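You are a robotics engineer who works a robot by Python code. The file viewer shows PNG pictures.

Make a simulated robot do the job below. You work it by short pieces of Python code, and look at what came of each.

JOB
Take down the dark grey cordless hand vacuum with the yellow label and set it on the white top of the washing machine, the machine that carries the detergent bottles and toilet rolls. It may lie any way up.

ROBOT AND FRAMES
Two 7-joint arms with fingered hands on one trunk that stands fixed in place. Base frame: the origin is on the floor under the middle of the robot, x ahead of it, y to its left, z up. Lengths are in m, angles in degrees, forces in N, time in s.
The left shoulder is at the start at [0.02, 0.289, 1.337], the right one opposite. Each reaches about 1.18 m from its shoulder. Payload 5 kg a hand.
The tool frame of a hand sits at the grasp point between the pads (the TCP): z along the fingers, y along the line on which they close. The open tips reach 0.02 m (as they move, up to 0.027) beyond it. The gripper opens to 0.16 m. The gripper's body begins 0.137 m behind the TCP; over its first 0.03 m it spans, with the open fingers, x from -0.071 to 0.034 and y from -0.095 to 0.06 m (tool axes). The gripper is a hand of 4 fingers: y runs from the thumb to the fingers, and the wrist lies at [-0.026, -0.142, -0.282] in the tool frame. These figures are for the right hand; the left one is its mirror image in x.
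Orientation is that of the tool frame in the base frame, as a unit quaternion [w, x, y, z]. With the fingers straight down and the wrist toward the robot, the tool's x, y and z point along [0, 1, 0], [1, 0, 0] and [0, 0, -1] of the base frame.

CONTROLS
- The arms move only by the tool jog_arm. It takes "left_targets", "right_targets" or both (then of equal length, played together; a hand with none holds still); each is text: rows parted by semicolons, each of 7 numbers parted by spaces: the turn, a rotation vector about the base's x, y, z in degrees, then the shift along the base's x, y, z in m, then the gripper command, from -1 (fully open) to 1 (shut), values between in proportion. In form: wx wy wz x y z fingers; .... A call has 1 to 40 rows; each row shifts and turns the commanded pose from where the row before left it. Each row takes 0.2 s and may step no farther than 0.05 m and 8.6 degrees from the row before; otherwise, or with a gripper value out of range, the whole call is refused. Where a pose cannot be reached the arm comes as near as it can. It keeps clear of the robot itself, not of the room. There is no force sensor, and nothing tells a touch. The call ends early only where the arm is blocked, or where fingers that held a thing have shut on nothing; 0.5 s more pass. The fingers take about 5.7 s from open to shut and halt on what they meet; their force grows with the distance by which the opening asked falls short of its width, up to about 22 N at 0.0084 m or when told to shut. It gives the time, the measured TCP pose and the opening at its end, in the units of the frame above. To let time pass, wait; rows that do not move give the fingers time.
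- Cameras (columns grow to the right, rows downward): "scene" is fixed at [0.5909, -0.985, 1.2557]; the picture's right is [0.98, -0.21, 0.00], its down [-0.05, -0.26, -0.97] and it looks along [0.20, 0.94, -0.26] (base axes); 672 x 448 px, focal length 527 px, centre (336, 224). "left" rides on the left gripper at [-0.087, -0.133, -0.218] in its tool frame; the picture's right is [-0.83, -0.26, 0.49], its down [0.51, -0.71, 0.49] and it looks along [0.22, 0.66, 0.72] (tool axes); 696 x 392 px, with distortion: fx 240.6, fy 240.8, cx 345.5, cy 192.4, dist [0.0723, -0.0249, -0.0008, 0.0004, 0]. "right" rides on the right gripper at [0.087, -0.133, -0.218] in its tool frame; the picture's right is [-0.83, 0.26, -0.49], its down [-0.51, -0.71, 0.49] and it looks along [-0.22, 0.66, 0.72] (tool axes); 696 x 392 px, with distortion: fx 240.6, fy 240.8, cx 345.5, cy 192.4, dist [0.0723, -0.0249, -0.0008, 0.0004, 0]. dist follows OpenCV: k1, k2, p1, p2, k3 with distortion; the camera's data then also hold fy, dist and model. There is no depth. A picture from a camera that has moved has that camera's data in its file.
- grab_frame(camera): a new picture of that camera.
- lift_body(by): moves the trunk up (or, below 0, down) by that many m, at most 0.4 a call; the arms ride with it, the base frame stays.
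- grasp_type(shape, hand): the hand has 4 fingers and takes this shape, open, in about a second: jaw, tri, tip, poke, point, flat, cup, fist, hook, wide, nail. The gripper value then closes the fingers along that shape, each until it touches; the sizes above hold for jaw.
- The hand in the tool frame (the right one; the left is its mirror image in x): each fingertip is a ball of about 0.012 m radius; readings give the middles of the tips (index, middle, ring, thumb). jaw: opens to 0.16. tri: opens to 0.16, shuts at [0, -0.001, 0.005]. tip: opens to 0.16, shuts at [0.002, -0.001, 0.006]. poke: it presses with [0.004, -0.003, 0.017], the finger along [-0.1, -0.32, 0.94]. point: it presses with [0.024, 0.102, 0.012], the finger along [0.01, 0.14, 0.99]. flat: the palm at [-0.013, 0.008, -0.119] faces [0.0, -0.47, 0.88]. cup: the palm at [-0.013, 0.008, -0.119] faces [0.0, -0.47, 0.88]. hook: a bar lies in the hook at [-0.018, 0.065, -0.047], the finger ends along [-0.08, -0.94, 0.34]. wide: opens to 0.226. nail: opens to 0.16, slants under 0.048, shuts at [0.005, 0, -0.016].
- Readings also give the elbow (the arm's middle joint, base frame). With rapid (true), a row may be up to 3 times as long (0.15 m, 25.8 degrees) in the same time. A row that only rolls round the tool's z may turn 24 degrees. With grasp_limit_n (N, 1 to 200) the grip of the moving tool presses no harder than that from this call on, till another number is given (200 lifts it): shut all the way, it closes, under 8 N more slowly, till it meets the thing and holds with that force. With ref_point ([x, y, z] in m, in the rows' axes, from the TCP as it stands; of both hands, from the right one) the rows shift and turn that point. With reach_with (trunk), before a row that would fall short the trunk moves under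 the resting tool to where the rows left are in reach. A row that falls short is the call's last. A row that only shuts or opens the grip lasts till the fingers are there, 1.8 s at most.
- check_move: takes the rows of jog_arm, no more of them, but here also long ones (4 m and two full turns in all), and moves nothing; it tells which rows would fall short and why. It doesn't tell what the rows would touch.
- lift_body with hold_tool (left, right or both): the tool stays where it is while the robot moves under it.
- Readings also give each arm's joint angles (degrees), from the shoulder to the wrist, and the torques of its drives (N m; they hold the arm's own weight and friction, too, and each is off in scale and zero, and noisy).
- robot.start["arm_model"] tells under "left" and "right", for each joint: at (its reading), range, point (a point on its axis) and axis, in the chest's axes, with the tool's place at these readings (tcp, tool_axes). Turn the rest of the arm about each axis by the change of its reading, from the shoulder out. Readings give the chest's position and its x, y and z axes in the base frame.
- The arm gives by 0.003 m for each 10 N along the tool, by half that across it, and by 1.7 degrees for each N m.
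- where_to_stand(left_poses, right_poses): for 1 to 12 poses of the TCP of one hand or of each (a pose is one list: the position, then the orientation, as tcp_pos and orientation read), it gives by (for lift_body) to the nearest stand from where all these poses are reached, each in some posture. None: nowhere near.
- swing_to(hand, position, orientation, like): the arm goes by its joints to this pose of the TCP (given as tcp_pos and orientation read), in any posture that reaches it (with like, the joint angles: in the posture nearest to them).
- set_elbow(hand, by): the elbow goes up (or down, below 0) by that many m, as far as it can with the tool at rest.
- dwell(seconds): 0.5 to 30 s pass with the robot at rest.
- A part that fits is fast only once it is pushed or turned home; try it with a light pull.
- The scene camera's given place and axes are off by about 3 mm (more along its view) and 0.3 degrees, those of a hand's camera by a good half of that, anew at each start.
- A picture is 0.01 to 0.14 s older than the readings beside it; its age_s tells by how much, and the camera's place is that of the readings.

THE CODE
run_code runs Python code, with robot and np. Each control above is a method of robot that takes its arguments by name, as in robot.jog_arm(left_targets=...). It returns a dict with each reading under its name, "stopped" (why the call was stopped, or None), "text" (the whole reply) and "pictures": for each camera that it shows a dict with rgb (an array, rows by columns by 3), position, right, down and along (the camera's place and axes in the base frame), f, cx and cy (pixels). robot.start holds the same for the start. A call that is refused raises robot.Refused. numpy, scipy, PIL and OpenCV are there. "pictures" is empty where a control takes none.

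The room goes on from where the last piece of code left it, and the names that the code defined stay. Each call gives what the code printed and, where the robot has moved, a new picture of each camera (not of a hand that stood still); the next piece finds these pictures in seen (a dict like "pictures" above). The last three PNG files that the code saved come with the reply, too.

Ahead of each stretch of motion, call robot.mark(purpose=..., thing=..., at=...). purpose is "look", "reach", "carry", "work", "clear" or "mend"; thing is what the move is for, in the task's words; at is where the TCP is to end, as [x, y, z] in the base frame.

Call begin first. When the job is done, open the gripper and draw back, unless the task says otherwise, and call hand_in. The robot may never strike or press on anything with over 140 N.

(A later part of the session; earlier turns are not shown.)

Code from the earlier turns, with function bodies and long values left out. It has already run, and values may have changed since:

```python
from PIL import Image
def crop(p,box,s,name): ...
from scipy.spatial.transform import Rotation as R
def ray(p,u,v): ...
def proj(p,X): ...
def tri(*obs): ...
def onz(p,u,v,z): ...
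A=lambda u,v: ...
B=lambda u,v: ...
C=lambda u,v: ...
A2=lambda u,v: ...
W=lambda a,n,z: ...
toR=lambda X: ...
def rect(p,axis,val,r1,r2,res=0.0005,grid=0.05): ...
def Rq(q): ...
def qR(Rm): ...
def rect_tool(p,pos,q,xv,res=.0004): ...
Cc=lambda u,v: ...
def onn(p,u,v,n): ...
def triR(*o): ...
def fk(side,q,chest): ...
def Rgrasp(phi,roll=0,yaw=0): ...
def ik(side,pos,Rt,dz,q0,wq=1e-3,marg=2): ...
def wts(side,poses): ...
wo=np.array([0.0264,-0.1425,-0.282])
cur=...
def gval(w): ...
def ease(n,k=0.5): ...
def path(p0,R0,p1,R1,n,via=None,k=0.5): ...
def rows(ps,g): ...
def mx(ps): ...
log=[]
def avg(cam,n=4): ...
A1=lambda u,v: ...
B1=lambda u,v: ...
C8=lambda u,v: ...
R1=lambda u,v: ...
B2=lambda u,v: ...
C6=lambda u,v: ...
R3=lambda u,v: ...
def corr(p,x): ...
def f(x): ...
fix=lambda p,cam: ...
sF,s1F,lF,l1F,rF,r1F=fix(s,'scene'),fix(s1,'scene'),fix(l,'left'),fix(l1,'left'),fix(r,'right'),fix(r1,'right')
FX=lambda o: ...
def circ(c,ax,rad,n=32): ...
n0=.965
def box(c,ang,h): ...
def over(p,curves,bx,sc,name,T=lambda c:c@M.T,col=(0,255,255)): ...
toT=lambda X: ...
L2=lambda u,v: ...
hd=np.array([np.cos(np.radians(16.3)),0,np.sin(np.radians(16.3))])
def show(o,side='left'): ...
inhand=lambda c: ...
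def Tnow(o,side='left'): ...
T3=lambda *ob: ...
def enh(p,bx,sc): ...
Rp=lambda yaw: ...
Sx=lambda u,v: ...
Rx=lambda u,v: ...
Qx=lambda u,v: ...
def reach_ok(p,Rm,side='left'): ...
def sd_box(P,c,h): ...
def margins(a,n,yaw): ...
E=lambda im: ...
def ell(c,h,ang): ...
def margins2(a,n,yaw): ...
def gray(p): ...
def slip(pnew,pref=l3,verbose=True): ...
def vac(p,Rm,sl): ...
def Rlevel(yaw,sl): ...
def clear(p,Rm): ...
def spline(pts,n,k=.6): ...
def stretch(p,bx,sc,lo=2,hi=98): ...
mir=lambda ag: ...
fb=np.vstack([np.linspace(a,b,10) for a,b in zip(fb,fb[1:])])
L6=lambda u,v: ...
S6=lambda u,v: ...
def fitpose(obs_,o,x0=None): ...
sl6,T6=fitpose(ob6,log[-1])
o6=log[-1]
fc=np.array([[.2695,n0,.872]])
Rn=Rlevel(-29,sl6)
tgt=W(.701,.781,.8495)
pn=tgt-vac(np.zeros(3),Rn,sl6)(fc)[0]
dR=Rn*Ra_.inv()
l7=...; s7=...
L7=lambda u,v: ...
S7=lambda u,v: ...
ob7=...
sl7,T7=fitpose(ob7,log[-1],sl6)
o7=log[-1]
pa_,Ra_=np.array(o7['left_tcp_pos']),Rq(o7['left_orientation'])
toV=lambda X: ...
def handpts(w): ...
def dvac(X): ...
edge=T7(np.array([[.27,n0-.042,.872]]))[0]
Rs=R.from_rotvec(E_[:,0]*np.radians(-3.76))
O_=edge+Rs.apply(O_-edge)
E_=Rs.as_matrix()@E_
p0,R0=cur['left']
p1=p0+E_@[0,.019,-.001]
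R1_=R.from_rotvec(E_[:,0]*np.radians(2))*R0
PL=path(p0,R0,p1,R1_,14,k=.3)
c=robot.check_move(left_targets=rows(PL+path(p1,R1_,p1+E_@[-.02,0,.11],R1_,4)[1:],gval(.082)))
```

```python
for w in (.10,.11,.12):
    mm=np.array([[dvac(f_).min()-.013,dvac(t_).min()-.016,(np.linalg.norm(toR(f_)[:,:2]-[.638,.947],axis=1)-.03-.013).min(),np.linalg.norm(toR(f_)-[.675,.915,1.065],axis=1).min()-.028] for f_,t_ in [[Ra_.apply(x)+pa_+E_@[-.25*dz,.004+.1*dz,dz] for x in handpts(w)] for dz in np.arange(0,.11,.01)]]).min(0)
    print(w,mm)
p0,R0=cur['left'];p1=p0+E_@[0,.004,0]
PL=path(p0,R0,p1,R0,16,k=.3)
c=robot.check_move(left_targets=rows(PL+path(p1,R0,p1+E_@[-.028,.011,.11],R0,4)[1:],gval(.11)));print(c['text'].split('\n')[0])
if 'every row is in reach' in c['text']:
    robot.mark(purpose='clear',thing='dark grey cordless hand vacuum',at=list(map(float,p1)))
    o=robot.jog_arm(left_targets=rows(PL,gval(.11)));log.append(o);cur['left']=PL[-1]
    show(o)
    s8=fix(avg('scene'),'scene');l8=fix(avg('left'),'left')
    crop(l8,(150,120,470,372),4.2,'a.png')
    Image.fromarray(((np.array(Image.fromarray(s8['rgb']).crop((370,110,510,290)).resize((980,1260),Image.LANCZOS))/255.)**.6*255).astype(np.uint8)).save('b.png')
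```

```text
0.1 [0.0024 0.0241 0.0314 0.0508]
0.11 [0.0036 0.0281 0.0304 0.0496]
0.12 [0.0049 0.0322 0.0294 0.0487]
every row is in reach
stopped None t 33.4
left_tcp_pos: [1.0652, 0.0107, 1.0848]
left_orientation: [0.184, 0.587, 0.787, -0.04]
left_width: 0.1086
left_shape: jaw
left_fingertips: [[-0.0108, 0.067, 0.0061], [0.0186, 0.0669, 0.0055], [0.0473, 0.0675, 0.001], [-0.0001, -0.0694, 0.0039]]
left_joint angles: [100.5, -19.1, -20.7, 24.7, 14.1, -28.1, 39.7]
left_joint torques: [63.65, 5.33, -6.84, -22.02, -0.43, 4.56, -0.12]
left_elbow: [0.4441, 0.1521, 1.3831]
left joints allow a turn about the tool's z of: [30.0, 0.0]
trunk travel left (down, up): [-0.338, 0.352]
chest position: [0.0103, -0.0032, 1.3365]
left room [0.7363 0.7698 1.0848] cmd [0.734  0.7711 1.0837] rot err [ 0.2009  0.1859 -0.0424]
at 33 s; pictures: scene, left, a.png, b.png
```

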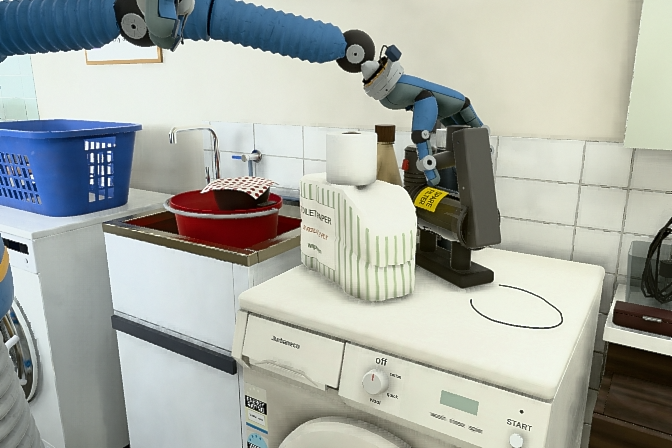

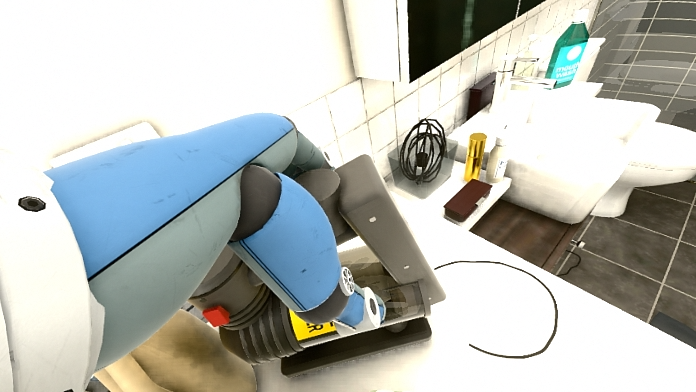

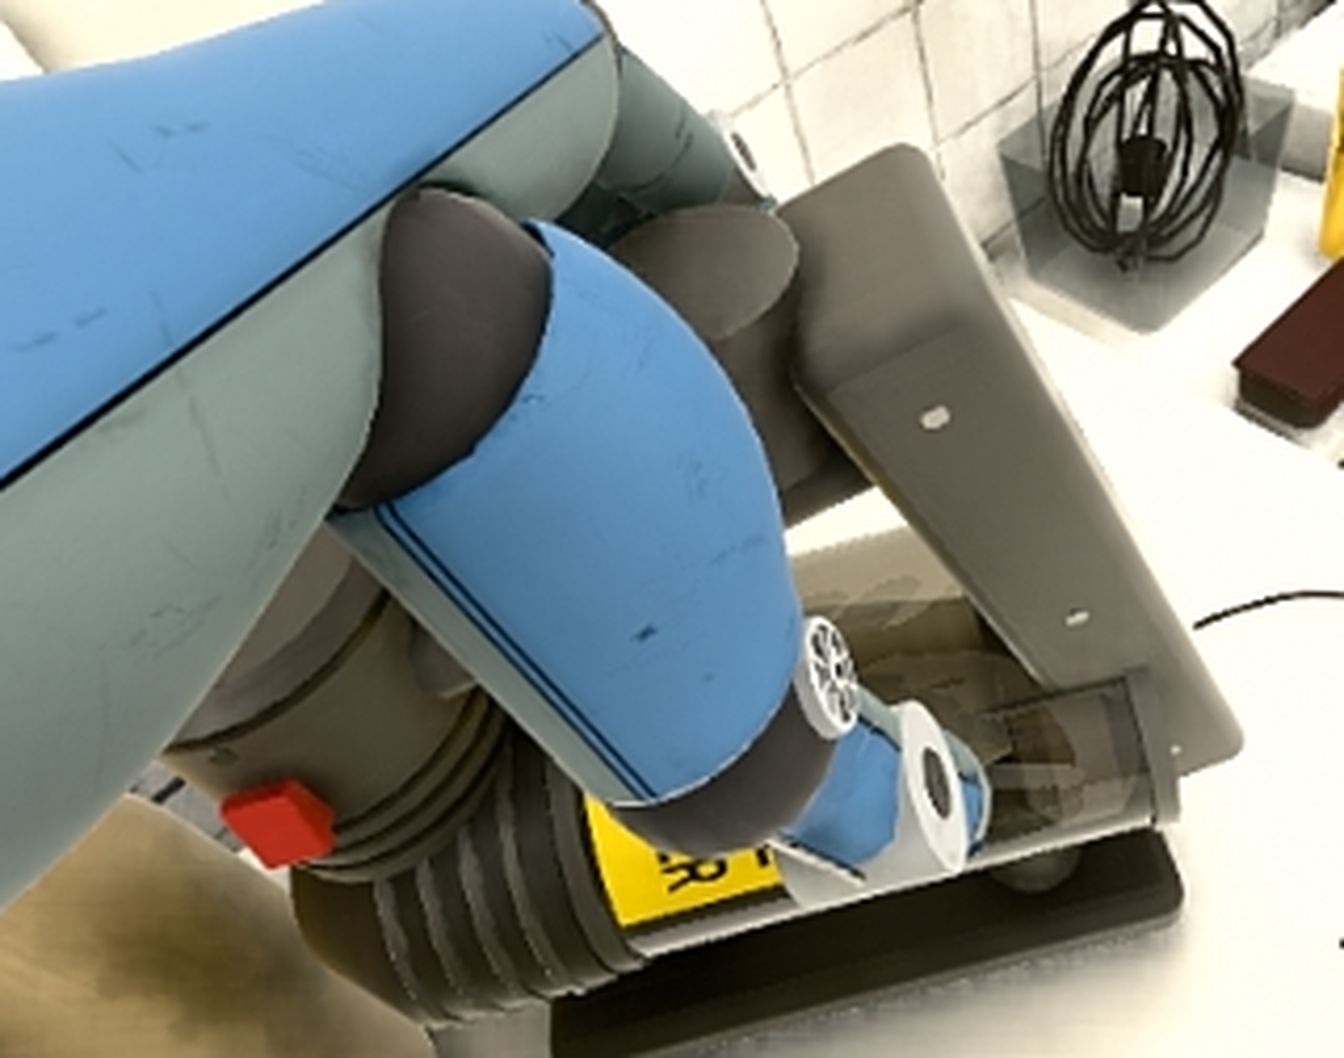

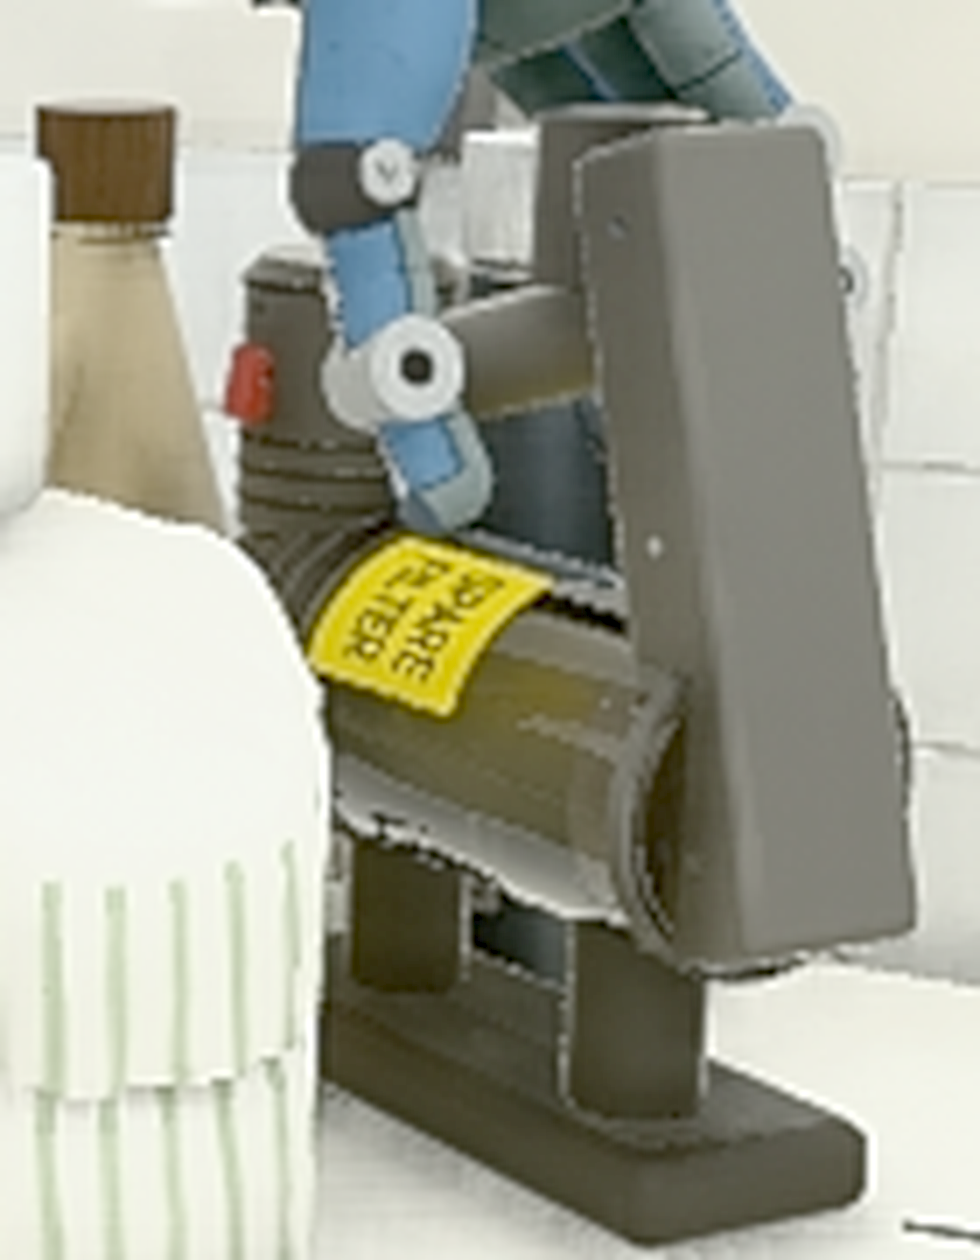

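```python
L8=lambda u,v:(l8,150+u/4.2-.5,120+v/4.2-.5)
S8=lambda u,v:(s8,370+u/7-.5,110+v/7-.5)
ob8=[('screw1',L8(934,417)),('screw2',L8(1076,617)),('lab4',L8(624,928)),('red',L8(277,826)),('batc',L8(1245,748)),('shelf',L8(1183,908)),
 ('screw1',S8(615,228)),('screw2',S8(655,546)),('lab2',S8(555,582)),('lab3',S8(447,716)),('red',S8(247,384))]
o8=log[-1];sl8,T8=fitpose(ob8,o8,sl7)
pa_,Ra_=np.array(o8['left_tcp_pos']),Rq(o8['left_orientation'])
O_=T8(np.array([[0,n0,1.]]))[0];E_=np.stack([T8(np.array([[0,n0,1.]])+e)[0]-O_ for e in np.eye(3)],1)
p0,R0=cur['left']
pts,tt=spline([p0+E_@d for d in ([0,0,0],[-.012,.002,.05],[-.027,.001,.11],[-.045,-.03,.175],[-.065,-.10,.215],[-.08,-.17,.225])],16)
PL=[(p,R0) for p in pts];worst=1
for p,_ in PL:
    f_,t_=[Ra_.apply(x)+p-p0+pa_ for x in handpts(.109)]
    g_=np.hypot(np.maximum(np.linalg.norm(toR(f_)[:,:2]-[.638,.947],axis=1)-.03,0),np.maximum(f_[:,2]-1.152,0)).min()-.013
    v=[dvac(f_).min()-.013,dvac(t_).min()-.016,g_];worst=min(worst,*v);print(toR(p),np.round(v,3))
c=robot.check_move(left_targets=rows(PL,gval(.11)));print(c['text'].split('\n')[0])
if 'every row is in reach' in c['text'] and worst>0:
    robot.mark(purpose='clear',thing='dark grey cordless hand vacuum',at=list(map(float,pts[-1])))
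    o=robot.jog_arm(left_targets=rows(PL,gval(.11)));log.append(o);cur['left']=PL[-1]
    show(o)
    s9=fix(avg('scene'),'scene')
    d=np.abs(s9['rgb'].astype(int)-s1F['rgb'].astype(int)).max(2)
    Image.fromarray(np.clip(d*4,0,255).astype(np.uint8)).resize((1344,896)).save('a.png')
    crop(s9,(150,80,580,340),3,'b.png')
```

```text
[-0.1 -0.   0.4 -0.9 -0.2 -1.9  0.   0.4  0.4 -0.  -0.5  0.8 -0.4  0.3
  0.   0.3  0.1 -0.2 -0.1 -0.1 -1.1  0.3]
yaw,about N,about A [-31.7398  -0.2201   0.6236]
foot corners [[0.5862 0.8178 0.85  ]
 [0.7836 0.6958 0.8509]
 [0.8309 0.7723 0.8519]
 [0.6336 0.8944 0.851 ]]
handle in tool [array([ 0.0266,  0.0099, -0.0256]), array([ 0.0765,  0.0124, -0.028 ])]
[0.734  0.7711 1.0837] [0.008 0.03  0.057]
[0.732  0.7726 1.0943] [0.015 0.03  0.055]
[0.7292 0.7748 1.109 ] [0.024 0.029 0.053]
[0.7257 0.7777 1.1272] [0.025 0.028 0.053]
[0.7216 0.7811 1.1483] [0.026 0.027 0.057]
[0.7166 0.7843 1.1717] [0.031 0.026 0.062]
[0.7096 0.7853 1.1967] [0.041 0.033 0.069]
[0.6998 0.782  1.2222] [0.056 0.053 0.08 ]
[0.687  0.7744 1.246 ] [0.074 0.079 0.098]
[0.6716 0.7625 1.2661] [0.091 0.106 0.117]
[0.6544 0.7476 1.2813] [0.106 0.134 0.136]
[0.6369 0.7311 1.292 ] [0.119 0.159 0.155]
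[0.6202 0.7146 1.2988] [0.132 0.182 0.172]
[0.6052 0.6993 1.3026] [0.142 0.201 0.187]
[0.5923 0.6858 1.3046] [0.151 0.218 0.2  ]
[0.582  0.6749 1.3058] [0.16  0.232 0.211]
[0.5745 0.667  1.3066] [0.166 0.242 0.219]
every row is in reach
stopped None t 37.6
left_tcp_pos: [0.8776, 0.0535, 1.3084]
left_orientation: [0.185, 0.588, 0.786, -0.04]
left_width: 0.1086
left_shape: jaw
left_fingertips: [[-0.0108, 0.067, 0.0061], [0.0186, 0.0669, 0.0055], [0.0473, 0.0675, 0.001], [-0.0001, -0.0694, 0.0039]]
left_joint angles: [148.8, -18.4, 0.5, 82.3, 16.8, -16.2, 26.6]
left_joint torques: [46.21, 16.07, -10.43, -22.75, -0.18, 4.55, -0.14]
left_elbow: [0.2698, 0.1477, 1.6798]
left joints allow a turn about the tool's z of: [110.0, -70.0]
trunk travel left (down, up): [-0.338, 0.352]
chest position: [0.0082, -0.0027, 1.3359]
left room [0.5746 0.6655 1.3084] cmd [0.5745 0.667  1.3066] rot err [ 0.2487  0.0683 -0.1951]
at 38 s; pictures: scene, left, a.png, b.png
```

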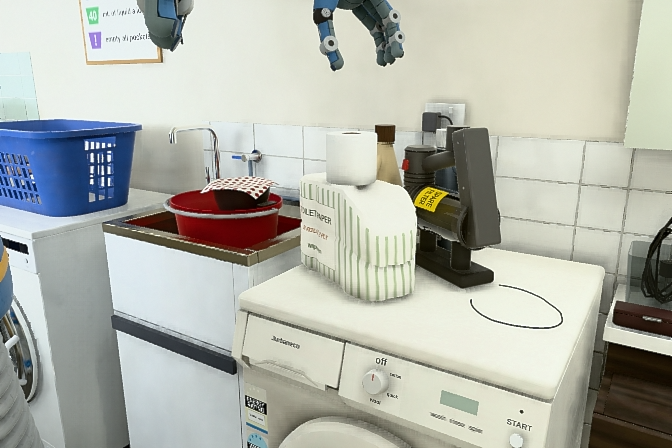

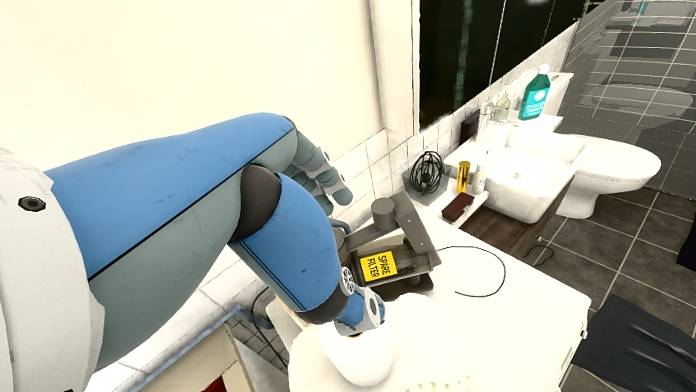

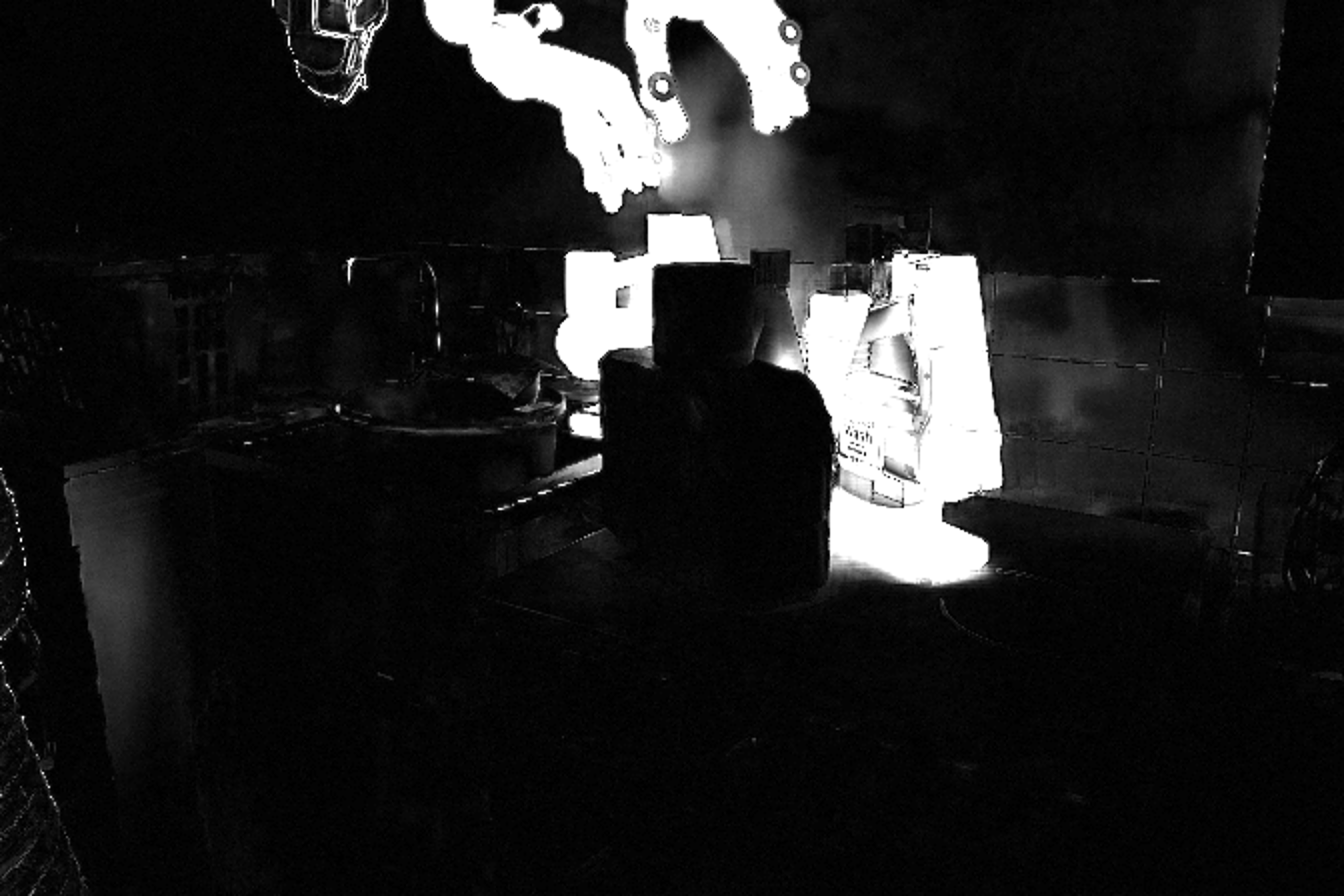

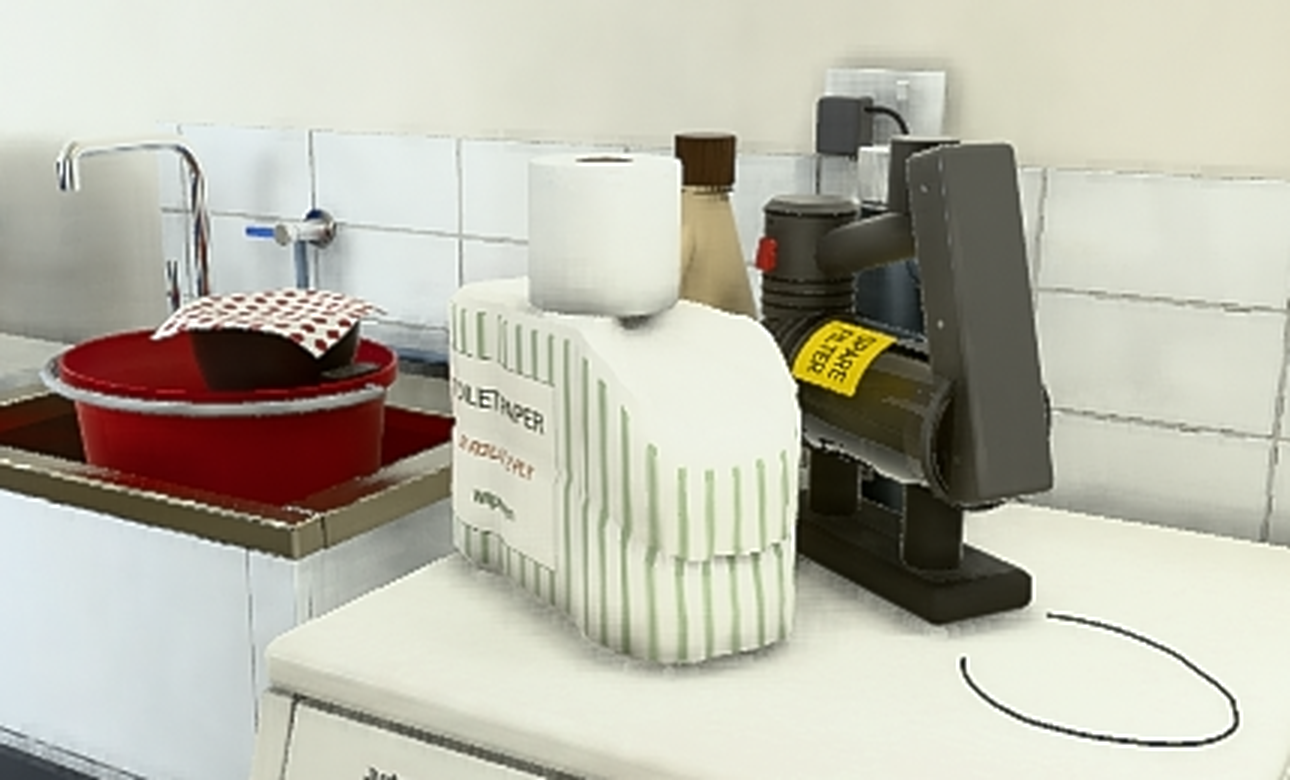

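Request:
hand_in()

```text
Handed in.
```

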